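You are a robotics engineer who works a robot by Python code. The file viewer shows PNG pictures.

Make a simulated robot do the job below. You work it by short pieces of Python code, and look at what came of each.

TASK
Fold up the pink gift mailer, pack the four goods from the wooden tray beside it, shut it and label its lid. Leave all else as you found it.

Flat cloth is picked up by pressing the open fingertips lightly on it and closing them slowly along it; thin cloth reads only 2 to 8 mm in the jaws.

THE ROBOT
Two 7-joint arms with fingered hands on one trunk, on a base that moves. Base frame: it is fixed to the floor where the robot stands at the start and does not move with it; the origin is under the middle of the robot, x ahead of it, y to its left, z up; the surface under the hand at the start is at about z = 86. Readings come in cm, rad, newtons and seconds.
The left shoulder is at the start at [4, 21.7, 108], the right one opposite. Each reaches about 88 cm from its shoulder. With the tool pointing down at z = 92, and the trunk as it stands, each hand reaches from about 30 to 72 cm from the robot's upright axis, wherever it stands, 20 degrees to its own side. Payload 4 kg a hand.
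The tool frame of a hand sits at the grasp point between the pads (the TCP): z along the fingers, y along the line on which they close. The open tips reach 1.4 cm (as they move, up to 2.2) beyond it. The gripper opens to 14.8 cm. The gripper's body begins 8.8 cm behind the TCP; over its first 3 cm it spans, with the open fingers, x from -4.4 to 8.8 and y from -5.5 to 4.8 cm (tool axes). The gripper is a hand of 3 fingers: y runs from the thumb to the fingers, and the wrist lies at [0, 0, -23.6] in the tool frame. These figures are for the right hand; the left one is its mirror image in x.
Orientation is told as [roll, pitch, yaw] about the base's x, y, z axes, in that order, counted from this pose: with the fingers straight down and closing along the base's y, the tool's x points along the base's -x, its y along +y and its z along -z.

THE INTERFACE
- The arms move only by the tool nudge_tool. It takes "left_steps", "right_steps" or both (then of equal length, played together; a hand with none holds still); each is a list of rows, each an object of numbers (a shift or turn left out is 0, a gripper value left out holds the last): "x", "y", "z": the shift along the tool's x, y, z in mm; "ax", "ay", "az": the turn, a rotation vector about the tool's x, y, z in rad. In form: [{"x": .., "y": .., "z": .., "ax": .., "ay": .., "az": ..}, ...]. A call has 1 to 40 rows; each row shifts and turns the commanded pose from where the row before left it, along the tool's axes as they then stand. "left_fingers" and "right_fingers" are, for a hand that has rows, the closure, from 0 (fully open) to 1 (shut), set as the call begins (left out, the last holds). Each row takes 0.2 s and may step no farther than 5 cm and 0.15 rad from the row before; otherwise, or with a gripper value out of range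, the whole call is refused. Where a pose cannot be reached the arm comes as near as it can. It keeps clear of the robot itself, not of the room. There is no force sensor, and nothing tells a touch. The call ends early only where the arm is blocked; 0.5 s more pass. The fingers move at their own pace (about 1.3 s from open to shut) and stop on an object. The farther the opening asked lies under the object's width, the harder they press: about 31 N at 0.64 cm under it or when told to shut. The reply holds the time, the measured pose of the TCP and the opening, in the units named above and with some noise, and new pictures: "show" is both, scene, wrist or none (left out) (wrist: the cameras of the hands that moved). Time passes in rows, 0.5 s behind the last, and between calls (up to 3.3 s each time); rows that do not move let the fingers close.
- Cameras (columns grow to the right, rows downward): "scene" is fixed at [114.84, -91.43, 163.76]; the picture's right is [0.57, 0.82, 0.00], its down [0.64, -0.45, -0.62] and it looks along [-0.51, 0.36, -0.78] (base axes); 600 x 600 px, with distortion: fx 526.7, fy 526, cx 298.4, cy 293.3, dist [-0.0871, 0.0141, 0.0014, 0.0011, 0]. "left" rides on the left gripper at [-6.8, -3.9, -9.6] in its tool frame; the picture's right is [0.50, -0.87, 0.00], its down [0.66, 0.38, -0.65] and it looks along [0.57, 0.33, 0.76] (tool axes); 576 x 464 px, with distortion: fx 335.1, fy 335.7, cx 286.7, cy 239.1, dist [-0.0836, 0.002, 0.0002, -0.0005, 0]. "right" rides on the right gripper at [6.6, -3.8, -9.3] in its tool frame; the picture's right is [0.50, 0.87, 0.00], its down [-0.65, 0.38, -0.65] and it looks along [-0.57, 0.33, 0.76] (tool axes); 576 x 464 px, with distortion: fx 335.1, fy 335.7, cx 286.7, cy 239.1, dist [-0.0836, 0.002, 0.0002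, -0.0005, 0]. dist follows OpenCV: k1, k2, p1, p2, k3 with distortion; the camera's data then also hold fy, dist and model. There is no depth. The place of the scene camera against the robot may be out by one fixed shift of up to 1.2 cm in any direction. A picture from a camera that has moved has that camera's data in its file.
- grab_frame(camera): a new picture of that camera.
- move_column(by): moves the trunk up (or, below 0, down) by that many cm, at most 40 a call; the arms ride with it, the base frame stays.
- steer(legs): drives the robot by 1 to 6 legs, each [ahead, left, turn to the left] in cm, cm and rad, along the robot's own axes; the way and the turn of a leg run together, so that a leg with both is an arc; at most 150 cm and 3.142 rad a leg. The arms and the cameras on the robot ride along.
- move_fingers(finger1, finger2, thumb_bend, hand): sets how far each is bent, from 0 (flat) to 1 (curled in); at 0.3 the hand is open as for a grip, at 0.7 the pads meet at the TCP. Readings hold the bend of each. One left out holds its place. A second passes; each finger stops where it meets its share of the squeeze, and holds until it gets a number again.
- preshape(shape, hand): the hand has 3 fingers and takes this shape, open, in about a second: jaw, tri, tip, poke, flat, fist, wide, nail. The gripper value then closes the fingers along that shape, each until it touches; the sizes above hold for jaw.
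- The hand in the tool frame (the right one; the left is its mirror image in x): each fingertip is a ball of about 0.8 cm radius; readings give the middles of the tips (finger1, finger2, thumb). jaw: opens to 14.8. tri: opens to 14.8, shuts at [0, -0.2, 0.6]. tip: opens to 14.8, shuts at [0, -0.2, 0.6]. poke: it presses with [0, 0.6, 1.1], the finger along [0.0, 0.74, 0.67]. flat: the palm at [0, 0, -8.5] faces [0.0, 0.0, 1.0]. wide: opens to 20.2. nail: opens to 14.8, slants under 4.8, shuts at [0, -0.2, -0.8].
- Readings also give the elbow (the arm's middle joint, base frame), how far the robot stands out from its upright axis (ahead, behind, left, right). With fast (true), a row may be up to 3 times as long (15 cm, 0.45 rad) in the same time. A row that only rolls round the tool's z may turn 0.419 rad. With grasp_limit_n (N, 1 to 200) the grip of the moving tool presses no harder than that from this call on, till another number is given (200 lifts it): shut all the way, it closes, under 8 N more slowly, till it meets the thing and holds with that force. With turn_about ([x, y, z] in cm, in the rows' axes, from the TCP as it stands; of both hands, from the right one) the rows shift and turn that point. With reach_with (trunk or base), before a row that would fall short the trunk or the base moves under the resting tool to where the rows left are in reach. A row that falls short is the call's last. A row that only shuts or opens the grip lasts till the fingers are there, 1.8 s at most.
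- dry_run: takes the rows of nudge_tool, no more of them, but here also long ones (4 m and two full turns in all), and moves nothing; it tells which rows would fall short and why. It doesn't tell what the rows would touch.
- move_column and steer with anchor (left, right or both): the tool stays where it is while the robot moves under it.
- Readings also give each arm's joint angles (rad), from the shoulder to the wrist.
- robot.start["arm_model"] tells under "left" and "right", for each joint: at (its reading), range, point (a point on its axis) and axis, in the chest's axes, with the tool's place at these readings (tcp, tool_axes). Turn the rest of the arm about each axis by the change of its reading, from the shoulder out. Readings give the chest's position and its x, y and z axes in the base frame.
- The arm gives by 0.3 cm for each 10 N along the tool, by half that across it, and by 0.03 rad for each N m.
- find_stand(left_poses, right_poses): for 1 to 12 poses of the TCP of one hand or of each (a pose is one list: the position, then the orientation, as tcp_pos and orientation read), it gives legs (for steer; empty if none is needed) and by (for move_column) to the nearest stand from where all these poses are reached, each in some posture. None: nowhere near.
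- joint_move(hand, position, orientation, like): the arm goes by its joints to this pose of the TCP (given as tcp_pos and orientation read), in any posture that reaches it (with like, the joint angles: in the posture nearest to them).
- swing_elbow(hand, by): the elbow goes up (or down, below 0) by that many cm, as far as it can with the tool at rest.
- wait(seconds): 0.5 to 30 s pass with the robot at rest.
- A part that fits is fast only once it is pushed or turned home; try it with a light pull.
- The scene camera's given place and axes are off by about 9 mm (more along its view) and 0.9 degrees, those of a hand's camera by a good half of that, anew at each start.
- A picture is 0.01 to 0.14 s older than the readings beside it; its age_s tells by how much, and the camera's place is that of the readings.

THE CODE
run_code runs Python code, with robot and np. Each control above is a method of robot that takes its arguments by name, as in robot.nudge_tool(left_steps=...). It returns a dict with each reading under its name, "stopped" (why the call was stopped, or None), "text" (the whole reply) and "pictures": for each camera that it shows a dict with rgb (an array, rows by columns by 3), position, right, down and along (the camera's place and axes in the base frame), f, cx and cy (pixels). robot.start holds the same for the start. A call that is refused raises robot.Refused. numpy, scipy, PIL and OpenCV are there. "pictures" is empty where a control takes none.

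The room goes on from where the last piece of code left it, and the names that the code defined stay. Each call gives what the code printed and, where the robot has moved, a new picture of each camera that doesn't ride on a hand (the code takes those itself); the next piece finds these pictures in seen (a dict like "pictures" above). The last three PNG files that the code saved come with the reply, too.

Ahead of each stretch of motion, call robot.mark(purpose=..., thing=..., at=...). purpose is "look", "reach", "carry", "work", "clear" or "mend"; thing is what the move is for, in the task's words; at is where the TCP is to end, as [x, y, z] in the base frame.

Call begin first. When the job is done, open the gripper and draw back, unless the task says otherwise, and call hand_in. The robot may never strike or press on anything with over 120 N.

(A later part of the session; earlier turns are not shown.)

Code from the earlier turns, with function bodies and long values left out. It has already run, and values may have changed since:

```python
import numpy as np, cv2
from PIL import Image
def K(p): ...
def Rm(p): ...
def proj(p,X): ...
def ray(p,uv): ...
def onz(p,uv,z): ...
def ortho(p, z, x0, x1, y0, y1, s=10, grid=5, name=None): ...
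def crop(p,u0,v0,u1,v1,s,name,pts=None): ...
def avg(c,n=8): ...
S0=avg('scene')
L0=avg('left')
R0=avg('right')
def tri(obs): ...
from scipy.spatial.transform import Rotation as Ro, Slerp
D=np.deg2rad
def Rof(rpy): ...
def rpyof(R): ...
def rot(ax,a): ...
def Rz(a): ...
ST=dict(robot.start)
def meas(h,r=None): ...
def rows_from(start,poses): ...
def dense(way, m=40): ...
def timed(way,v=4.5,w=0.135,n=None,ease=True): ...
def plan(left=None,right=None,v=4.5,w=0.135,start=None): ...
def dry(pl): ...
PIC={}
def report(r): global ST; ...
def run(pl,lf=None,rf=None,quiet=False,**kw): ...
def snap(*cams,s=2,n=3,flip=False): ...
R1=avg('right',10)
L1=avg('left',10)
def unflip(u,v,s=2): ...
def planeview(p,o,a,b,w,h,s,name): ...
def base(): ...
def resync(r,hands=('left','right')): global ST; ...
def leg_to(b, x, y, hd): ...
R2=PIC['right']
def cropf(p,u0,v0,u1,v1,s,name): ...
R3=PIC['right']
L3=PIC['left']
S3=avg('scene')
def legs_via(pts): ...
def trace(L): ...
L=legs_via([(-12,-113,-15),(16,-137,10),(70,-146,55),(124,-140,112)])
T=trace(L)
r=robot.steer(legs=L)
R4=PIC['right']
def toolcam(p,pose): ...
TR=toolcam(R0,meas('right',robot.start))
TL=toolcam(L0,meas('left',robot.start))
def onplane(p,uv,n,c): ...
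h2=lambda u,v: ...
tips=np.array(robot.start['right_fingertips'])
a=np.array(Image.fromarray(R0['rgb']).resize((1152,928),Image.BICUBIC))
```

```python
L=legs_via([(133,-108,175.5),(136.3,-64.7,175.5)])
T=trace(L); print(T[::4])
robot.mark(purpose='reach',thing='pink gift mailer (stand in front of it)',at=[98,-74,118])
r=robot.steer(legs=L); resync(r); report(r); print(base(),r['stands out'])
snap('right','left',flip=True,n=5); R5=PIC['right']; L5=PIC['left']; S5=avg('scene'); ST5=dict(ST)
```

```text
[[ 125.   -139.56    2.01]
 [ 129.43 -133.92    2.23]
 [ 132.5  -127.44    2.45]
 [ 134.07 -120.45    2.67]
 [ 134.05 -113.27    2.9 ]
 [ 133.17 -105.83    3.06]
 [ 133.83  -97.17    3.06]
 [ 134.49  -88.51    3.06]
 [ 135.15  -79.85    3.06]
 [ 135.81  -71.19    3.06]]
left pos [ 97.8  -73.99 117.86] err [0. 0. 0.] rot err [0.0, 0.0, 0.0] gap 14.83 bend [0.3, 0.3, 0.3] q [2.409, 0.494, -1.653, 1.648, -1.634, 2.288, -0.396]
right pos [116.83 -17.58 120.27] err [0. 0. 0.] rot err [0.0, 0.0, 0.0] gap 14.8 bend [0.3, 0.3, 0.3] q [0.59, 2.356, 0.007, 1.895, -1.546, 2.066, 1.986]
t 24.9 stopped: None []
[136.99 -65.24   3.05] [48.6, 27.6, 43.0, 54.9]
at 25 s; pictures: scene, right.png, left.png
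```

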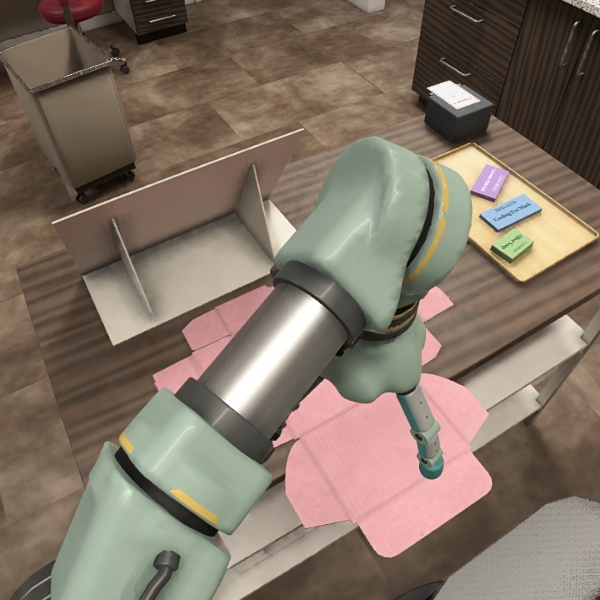

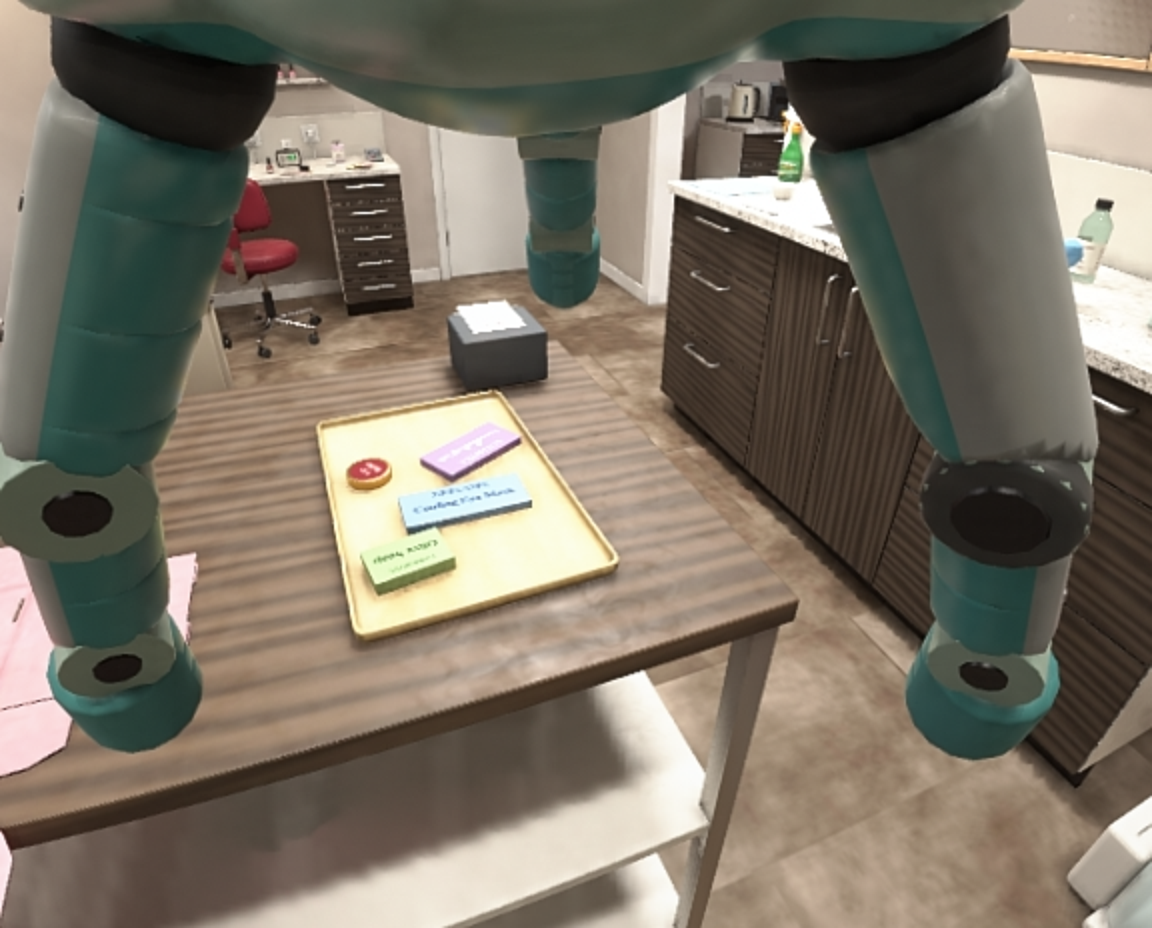

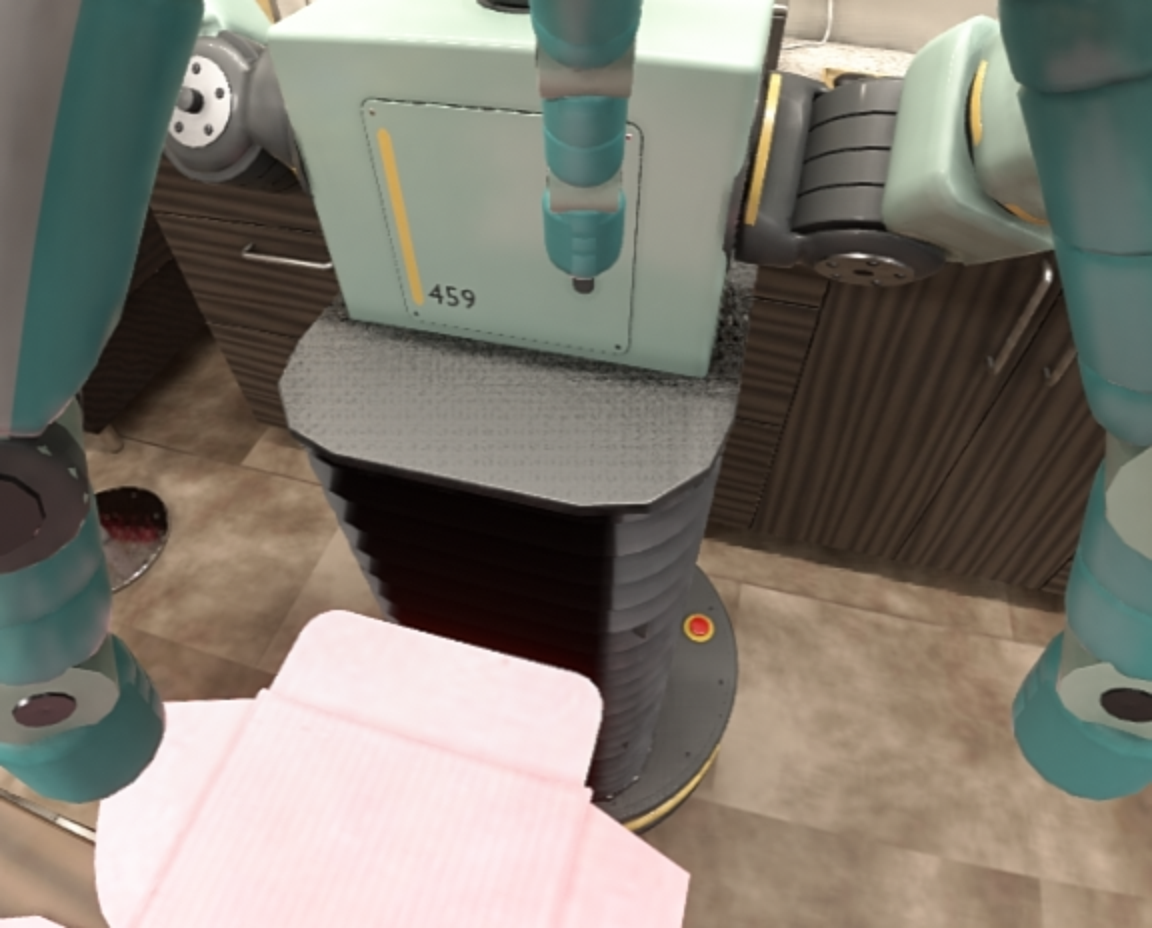

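```python
TH=D(175.5); O=np.array([73.3,-59.8,84.3]); RT=Rz(TH)
def W(p): return O+RT@np.array(p,float)      # table frame (u away from robot, v left, z up) -> base frame
def U(P_): return (np.array(P_,float)-O)@RT
def RU(yaw,tilt_dir=None,tilt=0):
    # tool pointing down at a yaw (deg, table frame), then its tip swung by tilt (deg) toward azimuth tilt_dir
    R=Rof([0,0,D(yaw)])
    if tilt: a=D(tilt_dir); R=rot([np.sin(a),-np.cos(a),0],D(tilt))@R
    return R
def WP(p,R): return (W(p),RT@R)
def where():
    for h in ('left','right'):
        p,R=meas(h); print(h,'tcp',U(p),'z',RT.T@R[:,2],'y',RT.T@R[:,1],'elbow',U(ST[h+'_elbow']),'tips',U(p+np.array(ST[h+'_fingertips'])@R.T).round(2).tolist())
    print('base',U(np.r_[base()[:2],0]),np.rad2deg(base()[2]),'chest z',ST['chest position'][2])
where()
pl=plan(left=[WP([-1,17,20],RU(60,-90,10))],right=[WP([-30,-33,21],RU(30,60,15))])
print(len(pl['left'])); dry(pl);
```

```text
left tcp [-25.54  12.22  33.56] z [-0. -0. -1.] y [-0.7   0.71 -0.  ] elbow [-36.73  36.52  48.52] tips [[-23.37, 20.11, 32.92], [-33.54, 10.19, 32.99], [-19.82, 6.29, 33.06]]
right tcp [-40.08 -45.51  35.97] z [ 0.27 -0.12 -0.96] y [0.77 0.62 0.14] elbow [-72.05 -47.13  47.06] tips [[-40.84, -37.52, 34.16], [-32.65, -48.58, 37.82], [-46.35, -50.66, 34.28]]
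base [-63.92   0.43 -84.3 ] 174.86671907392724 chest z 107.84
12
every row is in reach
left fingertips at the last pose, as now bent (base frame): [[72.4, -84.6, 102.5], [80.4, -73.1, 104.6], [66.3, -72.0, 104.7]]
right fingertips at the last pose, as now bent (base frame): [[113.9, -29.9, 103.6], [101.4, -35.7, 106.8], [102.2, -21.9, 103.6]]
at 25 s; pictures: scene
```

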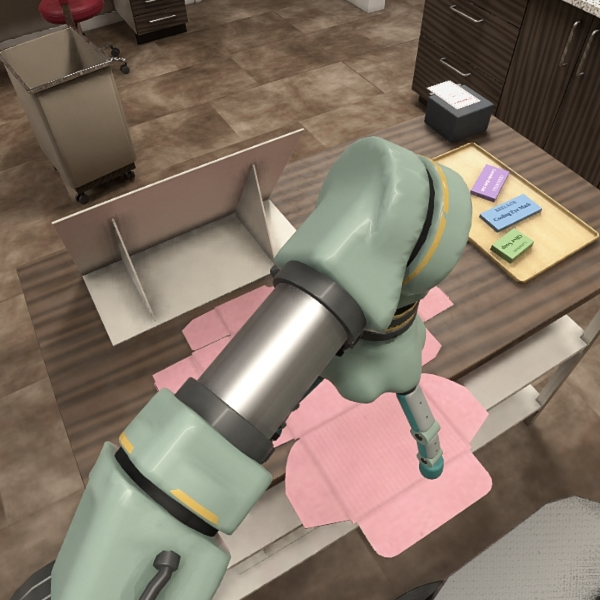

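```python
robot.mark(purpose='reach',thing='pink gift mailer: floor and lid',at=W([-1,17,20]).round(1).tolist())
r=run(pl); where()
snap('left','right',flip=True,n=8); R6=PIC['right']; L6=PIC['left']; S6=avg('scene'); ST6=dict(ST)
```

```text
left pos [ 72.94 -76.48 104.51] err [-0.02  0.35  0.21] rot err [-0.0, 0.001, -0.004] gap 14.83 bend [0.3, 0.3, 0.3] q [1.995, 0.342, -1.829, 0.836, -1.74, 2.056, -0.714]
right pos [105.87 -29.05 105.35] err [0.07 0.21 0.05] rot err [-0.003, -0.006, -0.002] gap 14.8 bend [0.3, 0.3, 0.3] q [-0.002, 2.061, 0.367, 2.122, -1.346, 1.613, 1.203]
t 28.7 stopped: None ["left joints allow a turn about the tool's z of: [2.269, -3.84]", "right joints allow a turn about the tool's z of: [2.094, -4.189]"]
left tcp [-0.95 16.66 20.21] z [ 0.   -0.17 -0.98] y [-0.86  0.5  -0.09] elbow [-26.67  30.99  37.37] tips [[-0.92, 24.61, 18.18], [-8.14, 12.55, 20.34], [6.13, 12.41, 20.44]]
right tcp [-30.06 -33.21  21.05] z [ 0.12  0.23 -0.97] y [-0.51  0.85  0.13] elbow [-57.23 -53.32  42.06] tips [[-38.12, -32.95, 19.46], [-25.97, -26.21, 22.59], [-25.82, -40.15, 19.42]]
base [-63.92   0.43 -84.3 ] 174.86671907392724 chest z 107.86
at 29 s; pictures: scene, left.png, right.png
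```

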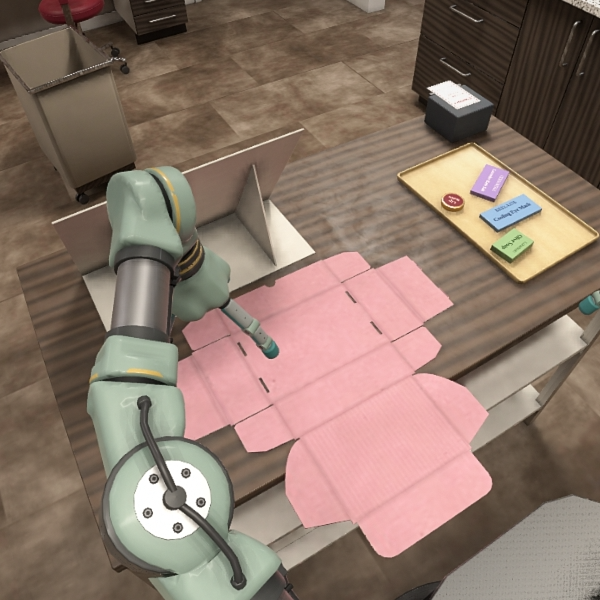

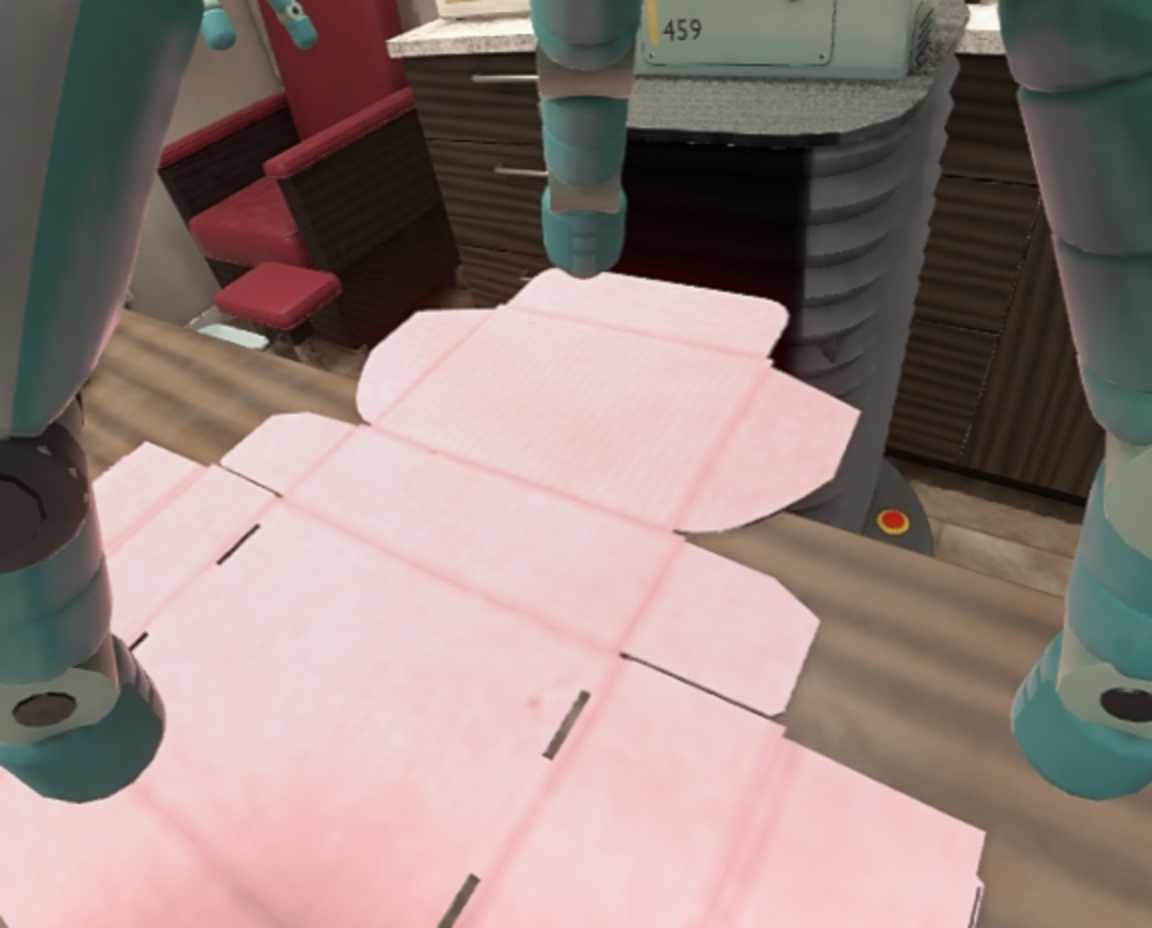

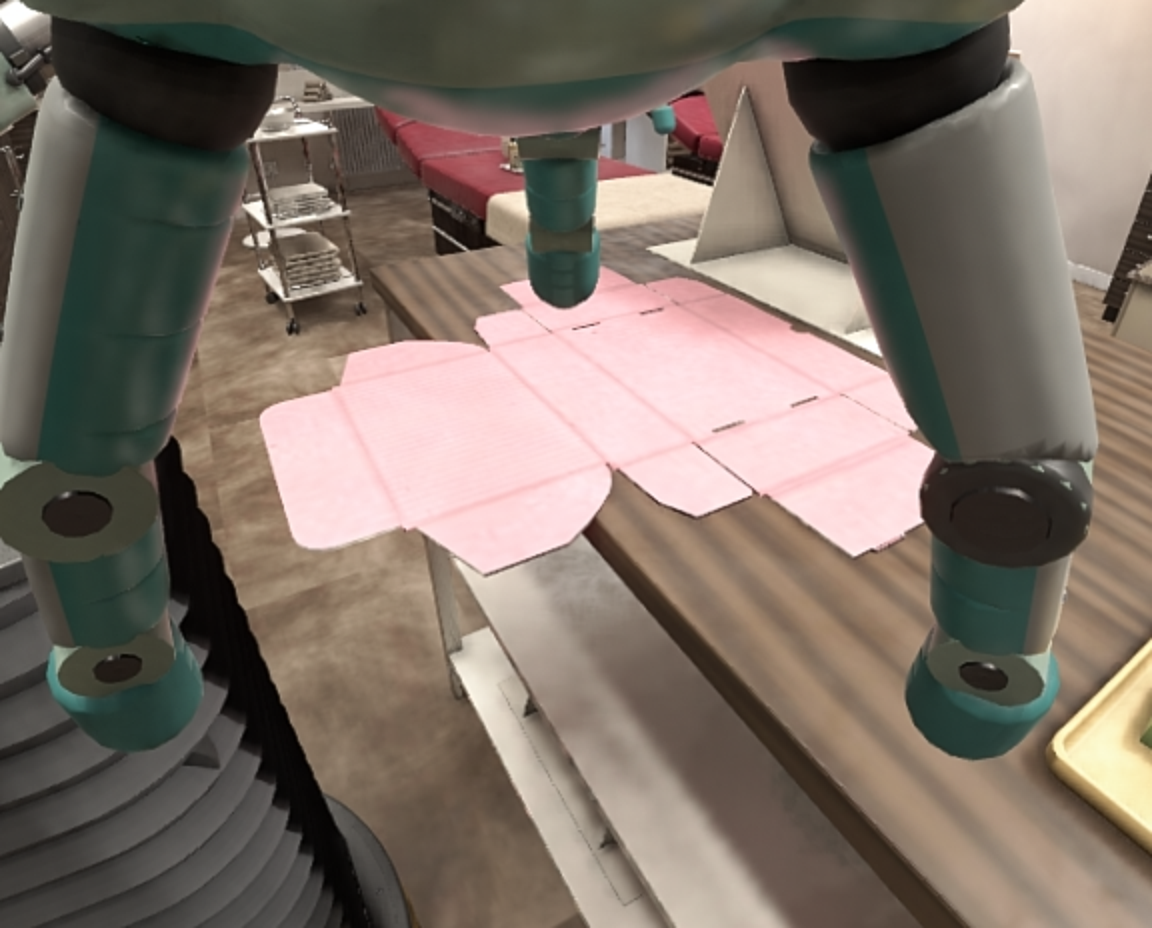

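```python
from scipy.optimize import least_squares
sc=lambda x,y:(130+(x+.5)/3.2-.5,230+(y+.5)/3.2-.5)
uf=unflip
OBS=[]  # (image, camera, point, uv)
def add(img,cam,d,f):
    for k,v in d.items(): OBS.append((img,cam,k,np.array(f(*v),float)))
idn=lambda x,y:(x,y)
add(S0,'scene',dict(bLif=(73,466),bLib=(178,687),bRif=(887,83),bRib=(1036,237),bLeb=(377,711),bReb=(997,370),Lfl=(561,953),Rfl=(1147,589),
  bsLff=(349,360),bsLfb=(369,402),bsLbf=(418,474),bsLbb=(441,519),bsRff=(693,197),bsRfb=(721,233),bsRbf=(772,293),bsRbb=(803,333),bLef=(167,322),bRef=(728,71),bcLb=(457,559),bcRb=(837,357),bcLf=(321,337),bcRf=(677,167)),sc)
add(L6,'left',dict(bLib=(985,832),bRib=(146,442),bLeb=(820,621),bReb=(272,416),Lfl=(860,411),Rfl=(415,312),bsLbb=(585,692),bsLbf=(548,757),bsLfb=(474,877),bsRbb=(258,525),bsRbf=(219,563),bsRfb=(146,633),bcLb=(621,654),bcRb=(281,495)),uf)
add(R6,'right',dict(bRib=(854,556),bLib=(500,287),bReb=(697,517),bLeb=(476,320),Rfl=(485,574),Lfl=(349,354),bsRbb=(713,431),bsRbf=(743,423),bsRfb=(792,406),bsRff=(816,399),bsLbb=(572,329),bsLbf=(599,323),bsLfb=(640,314),bsLff=(663,310),bcRb=(695,443),tFR=(370,268)),uf)
add(L5,'left',dict(Lfl=(689,875)),uf)
add(R5,'right',dict(bRif=(197,553),tFL=(797,601)),uf)
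add(R4,'right',dict(tFL=(279,291)),uf)
add(R1,'right',dict(bRif=(275,564),bRib=(287,483),bRef=(362,588),Rfl=(369,392),cBL=(492,811),cTL=(416,340)),uf)
add(R0,'right',dict(bRif=(492,719),bRib=(410,787),cBL=(540,291)),h2)
add(R2,'right',dict(tNR=(679,605),cTR=(412,252)),uf)
add(L3,'left',dict(tNR=(191,786)),uf)
add(S0,'scene',dict(tNR=(17,269),tFR=(115,569),cTR=(52,222),cTL=(303,129)),idn)
add(L1,'left',dict(l1=(486,662),l2=(621,712),l3=(375,888)),uf)
add(L0,'left',dict(l1=(642,586),l2=(510,624),l3=(543,420),l4=(384,480)),h2)
crop(S5,415,70,505,150,10,'c.png')
cropf(R5,300,280,640,660,3,'o.png')
def cal(p,x):
    q=dict(p); R=Rm(p); q['position']=p['position']+x[:3]@R
    R2_=Ro.from_rotvec(x[3:6]).as_matrix().T@R
    q['right'],q['down'],q['along']=R2_; return q
CAMS=['scene','left','right']
def BA(extra=None,verbose=True):
    names=sorted({o[2] for o in OBS}); X0=[]
    for n in names:
        ob=[(o[0],o[3]) for o in OBS if o[2]==n]
        X0.append(tri(ob)[0] if len(ob)>1 and n[0] not in 'bt' else onz(ob[0][0],ob[0][1],84.3 if n[0] in 'bt' else 93)[0])
    def res(x):
        off={c:x[6*i:6*i+6] for i,c in enumerate(CAMS)}; zt=x[18]; X=dict(zip(names,x[19:].reshape(-1,3))); r=[]
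        cache={}
        for img,c,n,uv in OBS:
            if id(img) not in cache: cache[id(img)]=cal(img,off[c])
            r+=list((proj(cache[id(img)],X[n])[0]-uv)/0.7)
        for c in CAMS:
            k=1 if c=='scene' else .6
            r+=list(off[c][:3]/(np.array([.7,.7,1.2])*k))+list(off[c][3:]/(D(.7)*k))
        for n in names:
            if n[0]=='b': r.append((X[n][2]-zt-.15)/.03)
            elif n[0]=='t': r.append((X[n][2]-zt)/.1)
            else: r.append((X[n][2]-90)/100)
        if extra: r+=list(extra(off,X,zt))
        return np.array(r)
    s=least_squares(res,np.r_[np.zeros(18),84.3,np.ravel(X0)],loss='soft_l1')
    off={c:s.x[6*i:6*i+6] for i,c in enumerate(CAMS)}; X=dict(zip(names,s.x[19:].reshape(-1,3)))
    cov=np.linalg.inv(s.jac.T@s.jac); sd=np.sqrt(np.diag(cov))
    if verbose:
        for i,c in enumerate(CAMS): print(c,off[c][:3],np.rad2deg(off[c][3:]),'sd',sd[6*i:6*i+3],np.rad2deg(sd[6*i+3:6*i+6]))
        print('table z',s.x[18],sd[18])
        e=s.fun[:2*len(OBS)].reshape(-1,2)*.7; print('rms',np.sqrt((e**2).mean()),[(OBS[i][1],OBS[i][2],e[i].round(1).tolist()) for i in np.where(np.linalg.norm(e,axis=1)>1.5)[0]])
    return off,X,s.x[18]
OFF,XP,ZT=BA()
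for n in XP: print(n,U(XP[n]))
```

```text
scene [-0.34 -0.69  1.68] [ 0.24 -0.38  0.97] sd [0.36 0.58 0.33] [0.34 0.2  0.14]
left [-0.06 -0.03  0.83] [-0.45  0.33  0.23] sd [0.16 0.26 0.23] [0.28 0.21 0.15]
right [-0.55  0.25 -1.67] [-0.73  0.27 -0.34] sd [0.18 0.25 0.24] [0.15 0.16 0.12]
table z 86.00648174005356 0.3041364711444831
rms 0.4244646721266347 [('right', 'bRib', [-2.3, -0.1]), ('right', 'tNR', [0.3, 2.3])]
Lfl [-25.26  17.94   1.83]
Rfl [-25.7  -15.95   1.87]
bLeb [-11.37  19.66   1.85]
bLef [14.67 19.27  1.86]
bLib [-5.41 27.3   1.86]
bLif [ 8.73 27.2   1.86]
bReb [-11.83 -17.93   1.85]
bRef [ 13.85 -18.11   1.86]
bRib [ -6.01 -25.78   1.86]
bRif [  8.07 -25.96   1.85]
bcLb [-6.35 12.5   1.85]
bcLf [ 9.26 12.34  1.86]
bcRb [ -6.66 -11.     1.86]
bcRf [  9.15 -11.13   1.86]
bsLbb [-4.1  11.98  1.86]
bsLbf [-1.06 11.96  1.86]
bsLfb [ 3.98 11.89  1.86]
bsLff [ 7.04 11.73  1.86]
bsRbb [ -4.37 -10.4    1.86]
bsRbf [ -1.38 -10.49   1.85]
bsRfb [  3.71 -10.57   1.86]
bsRff [  6.68 -10.63   1.85]
cBL [ 37.53 -10.91   2.03]
cTL [ 22.39 -10.92  28.09]
cTR [22.52 31.   28.1 ]
l1 [ 46.15 -61.66   9.02]
l2 [ 45.94 -69.15   9.09]
l3 [ 34.79 -61.4    9.05]
l4 [ 36.78 -71.49   5.7 ]
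tFL [-18.24 -76.24   1.72]
tFR [-16.89  43.     1.69]
tNR [47.16 42.45  1.24]
at 29 s; pictures: c.png, o.png
```

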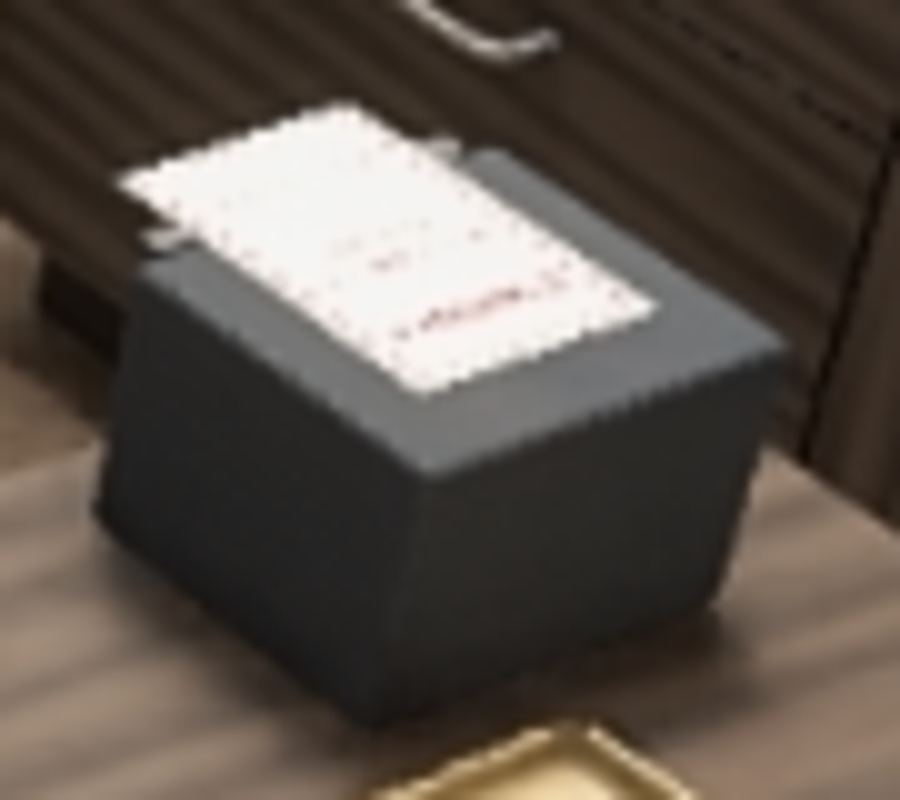

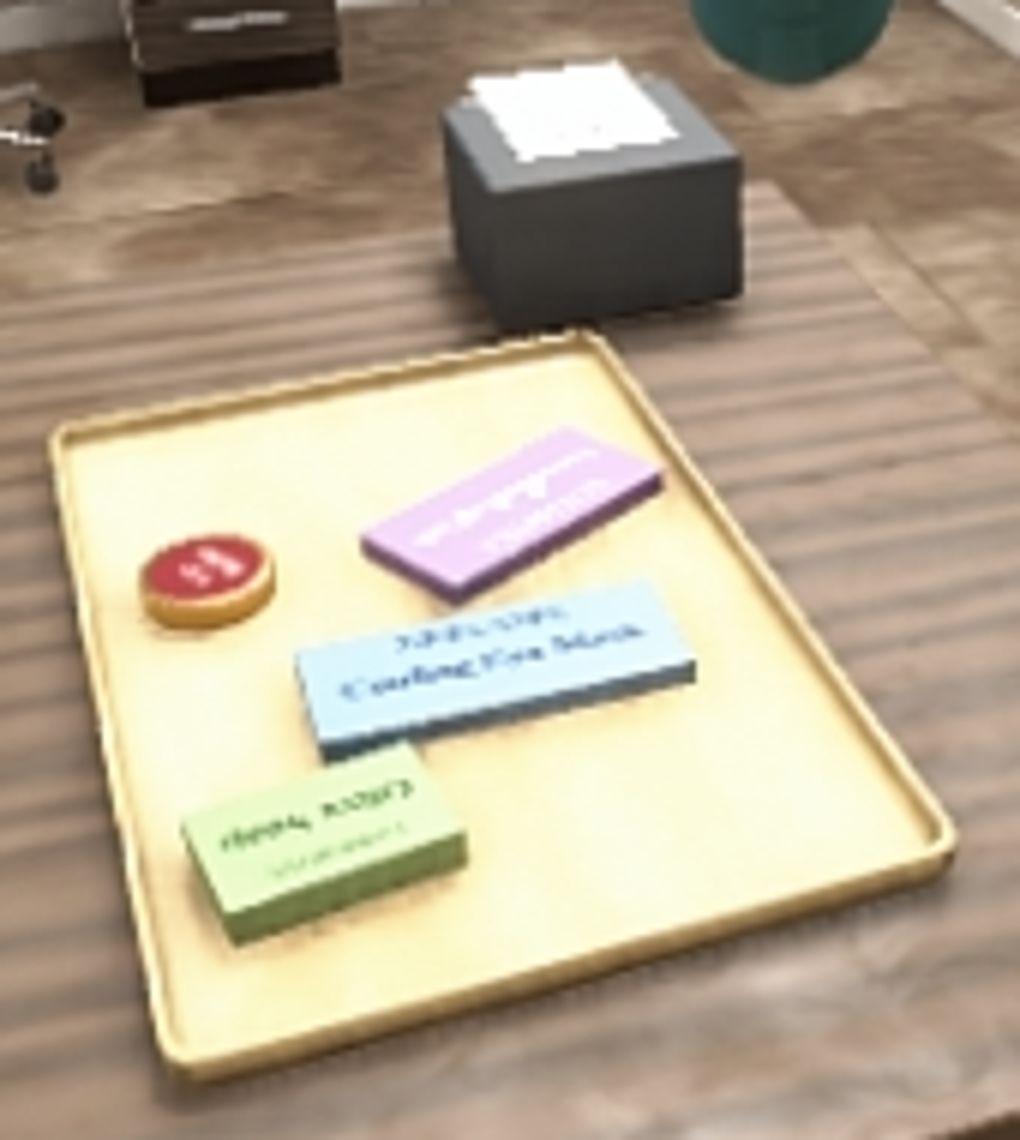

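```python
s10=lambda x,y:(415+(x+.5)/10-.5,70+(y+.5)/10-.5)
add(S5,'scene',dict(l1=(116,183),l2=(345,100),l3=(420,397),l4=(660,304)),s10)
f3=lambda x,y:unflip(300+(x+.5)/3-.5,280+(y+.5)/3-.5)
add(R5,'right',dict(l1=(470,74),l2=(615,60),l3=(520,163),l4=(680,138),tNL=(768,182)),f3)
add(L1,'left',dict(tNL=(755,812)),uf)
OFF,XP,ZT=BA()
def C(p,c): return cal(p,OFF[c])
def balls(p,c,h,st,name,flip=True):
    q=C(p,c); t,R=meas(h,st); a=np.array(Image.fromarray(p['rgb']).resize((p['rgb'].shape[1]*2,p['rgb'].shape[0]*2),Image.BICUBIC))
    for tip in np.array(st[h+'_fingertips']):
        v=np.random.randn(3000,3); sph=t+R@tip+0.8*v/np.linalg.norm(v,axis=1,keepdims=True)
        uv=proj(q,sph)
        if uv.min()<-5000: continue
        cv2.polylines(a,[cv2.convexHull(((uv+.5)*2).astype(np.int32))],True,(255,0,0),1)
    Image.fromarray(a[::-1,::-1] if flip else a).save(name)
balls(R6,'right','right',ST6,'right.png'); balls(L6,'left','left',ST6,'left.png'); balls(S0,'scene','right',robot.start,'scene.png',False)
TRc=toolcam(C(R0,'right'),meas('right',robot.start))
print(onplane(TRc,[h2(152,402),h2(168,251)],[1,0,0],0.9),onplane(TRc,[h2(250,850)],[1,0,0],0))
for n in XP: print(n,U(XP[n]),end='; ')
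```

```text
scene [-0.13 -0.63  1.61] [ 0.34 -0.47  1.05] sd [0.32 0.37 0.32] [0.19 0.18 0.12]
left [0.1  0.01 0.76] [-0.59  0.22  0.19] sd [0.13 0.25 0.23] [0.25 0.18 0.15]
right [-0.34  0.46 -1.88] [-0.61  0.06 -0.25] sd [0.14 0.24 0.21] [0.13 0.12 0.1 ]
table z 86.1395574942992 0.29498355882184146
rms 0.46619897531501614 [('left', 'Rfl', [-1.7, 0.0]), ('right', 'bRib', [-1.9, -0.2]), ('right', 'tNR', [0.3, 2.9]), ('right', 'l1', [-0.4, -1.4])]
[[ 0.9  -6.82 -4.55]
 [ 0.9  -8.05 -1.43]] [[ 0.   -3.96 -8.81]]
Lfl [-25.27  17.87   1.99]; Rfl [-25.78 -15.9    2.02]; bLeb [-11.36  19.58   1.98]; bLef [14.71 19.19  1.99]; bLib [-5.39 27.21  1.99]; bLif [ 8.76 27.13  1.99]; bReb [-11.87 -17.95   1.99]; bRef [ 13.84 -18.16   2.  ]; bRib [ -6.04 -25.81   1.99]; bRif [  8.05 -25.99   1.99]; bcLb [-6.35 12.42  1.99]; bcLf [ 9.28 12.26  1.99]; bcRb [ -6.68 -11.04   1.99]; bcRf [  9.15 -11.2    1.99]; bsLbb [-4.1 11.9  2. ]; bsLbf [-1.05 11.87  1.99]; bsLfb [ 3.98 11.8   2.  ]; bsLff [ 7.06 11.64  1.99]; bsRbb [ -4.39 -10.45   2.  ]; bsRbf [ -1.4  -10.54   1.99]; bsRfb [  3.69 -10.62   1.99]; bsRff [  6.69 -10.7    1.99]; cBL [ 37.57 -11.03   2.16]; cTL [ 22.32 -11.    28.25]; cTR [22.55 30.93 28.25]; l1 [ 46.17 -61.57   9.21]; l2 [ 45.94 -69.04   9.33]; l3 [ 34.83 -61.31   9.2 ]; l4 [ 34.52 -68.8    9.49]; tFL [-18.4  -76.2    1.84]; tFR [-16.88  42.92   1.82]; tNL [ 45.53 -77.41   1.82]; tNR [47.22 42.39  1.48];
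at 29 s; pictures: right.png, left.png, scene.png
```

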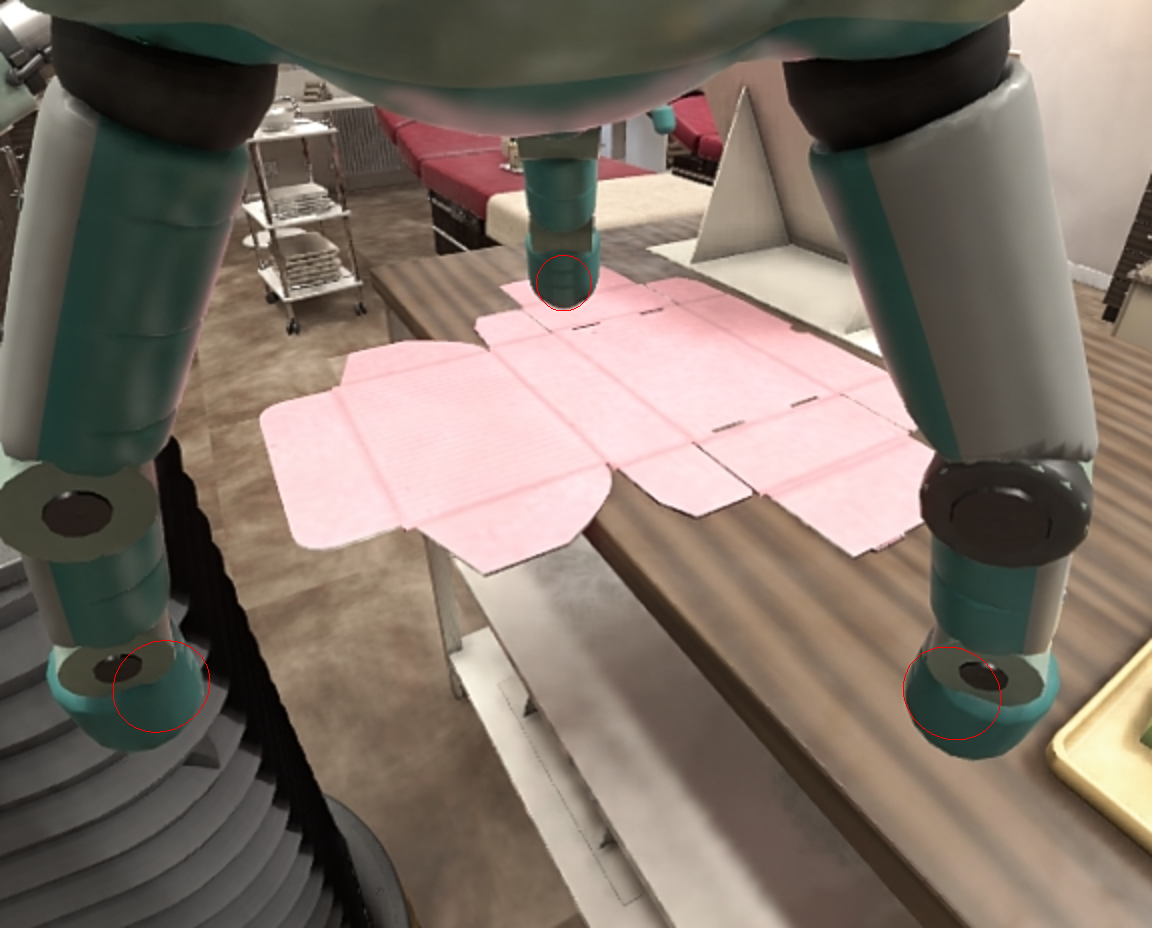

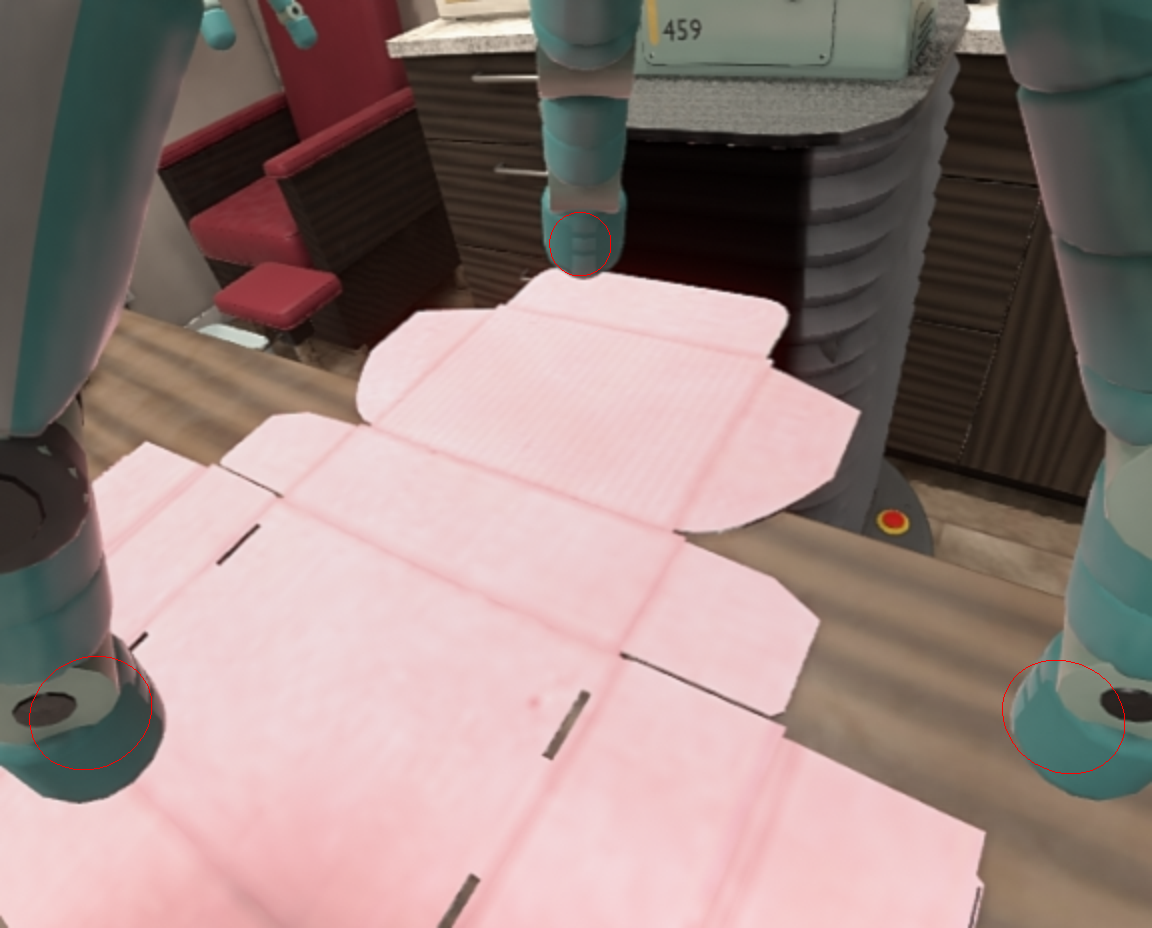

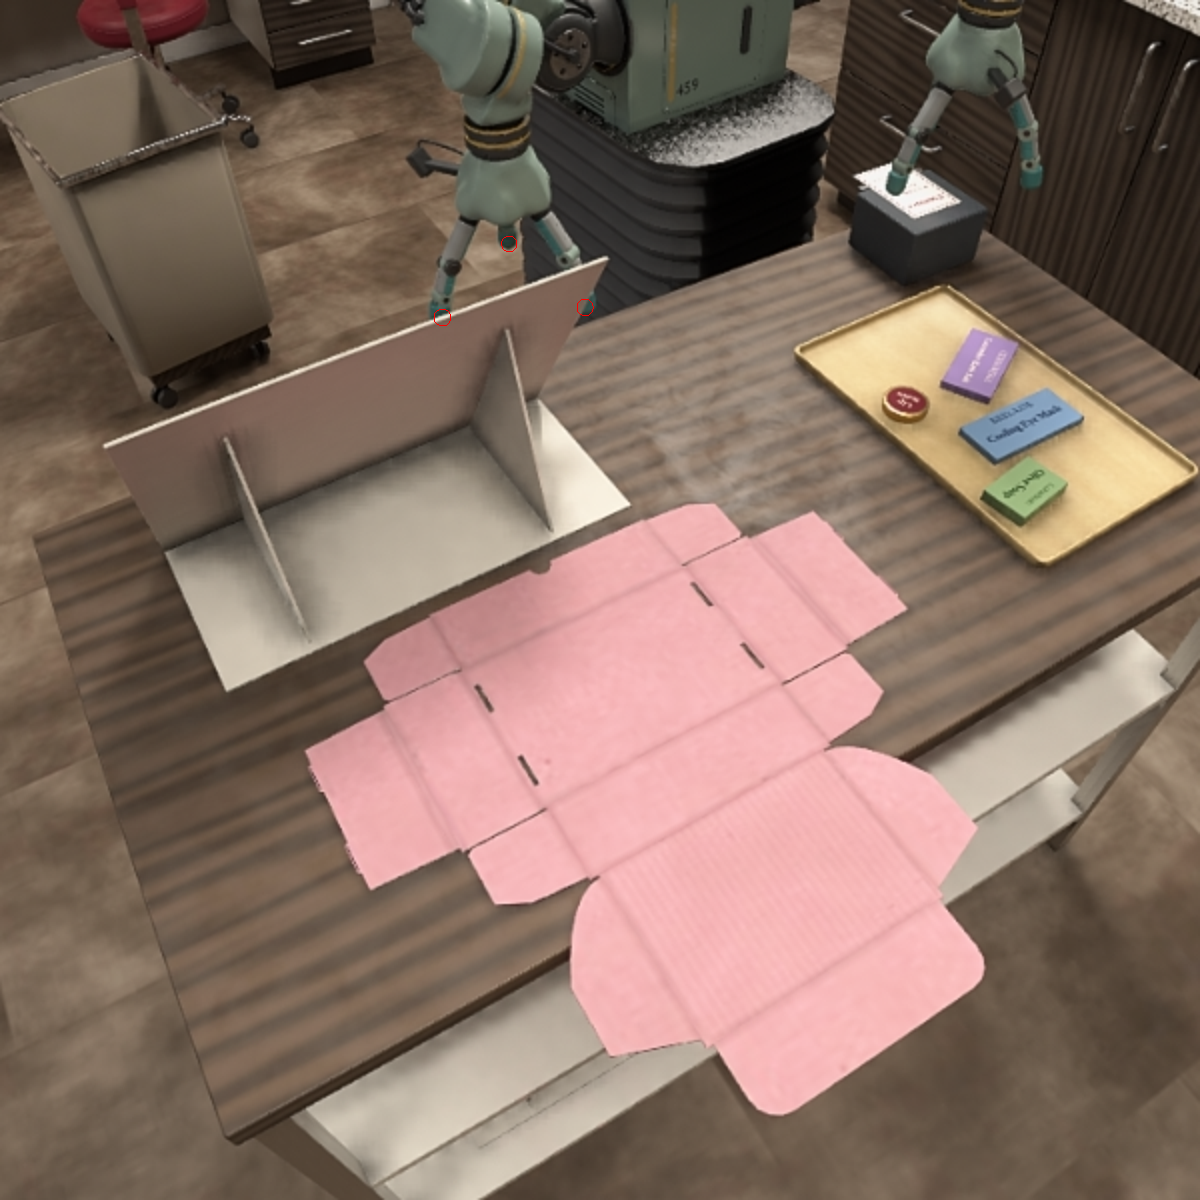

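```python
cen=np.mean([XP[k] for k in ('bcLb','bcLf','bcRb','bcRf','bLib','bLif','bRib','bRif')],0)
O=np.array([cen[0],cen[1],ZT]); TH=D(174.72); RT=Rz(TH)
def topv(p,z,u0,u1,v0,v1,s,name,grid=2):
    q=dict(p); q['position']=U(p['position'])
    for k in ('right','down','along'): q[k]=RT.T@p[k]
    return ortho(q,z,u0,u1,v0,v1,s,grid,name)
topv(C(L6,'left'),.15,-38,10,-4,30,28,'left.png')
topv(C(S0,'scene'),.15,-38,22,-30,32,20,'scene.png')
print(O)
for n in XP: print(n,U(XP[n]),end='; ')
cropf(R6,660,440,940,600,4,'c.png')
```

```text
[ 71.91 -60.31  86.14]
Lfl [-26.85  16.88   0.15]; Rfl [-26.9  -16.89   0.18]; bLeb [-12.97  18.78   0.14]; bLef [13.1  18.75  0.15]; bLib [-7.1  26.5   0.15]; bLif [ 7.05 26.6   0.15]; bReb [-12.96 -18.76   0.15]; bRef [ 12.75 -18.61   0.16]; bRib [ -7.03 -26.53   0.15]; bRif [  7.07 -26.52   0.15]; bcLb [-7.85 11.69  0.15]; bcLf [ 7.77 11.75  0.15]; bcRb [ -7.87 -11.77   0.16]; bcRf [  7.96 -11.72   0.15]; bsLbb [-5.6  11.2   0.16]; bsLbf [-2.56 11.22  0.15]; bsLfb [ 2.48 11.21  0.16]; bsLff [ 5.56 11.1   0.15]; bsRbb [ -5.59 -11.15   0.16]; bsRbf [ -2.6  -11.2    0.15]; bsRfb [  2.49 -11.21   0.15]; bsRff [  5.49 -11.25   0.15]; cBL [ 36.37 -11.16   0.32]; cTL [ 21.13 -11.33  26.41]; cTR [20.79 30.59 26.41]; l1 [ 45.67 -61.57   7.37]; l2 [ 45.54 -69.05   7.49]; l3 [ 34.33 -61.47   7.36]; l4 [ 34.11 -68.96   7.65]; tFL [-18.7  -77.08   0.  ]; tFR [-18.8   42.05  -0.02]; tNL [ 45.24 -77.42  -0.02]; tNR [45.29 42.39 -0.36];
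at 29 s; pictures: left.png, scene.png, c.png
```

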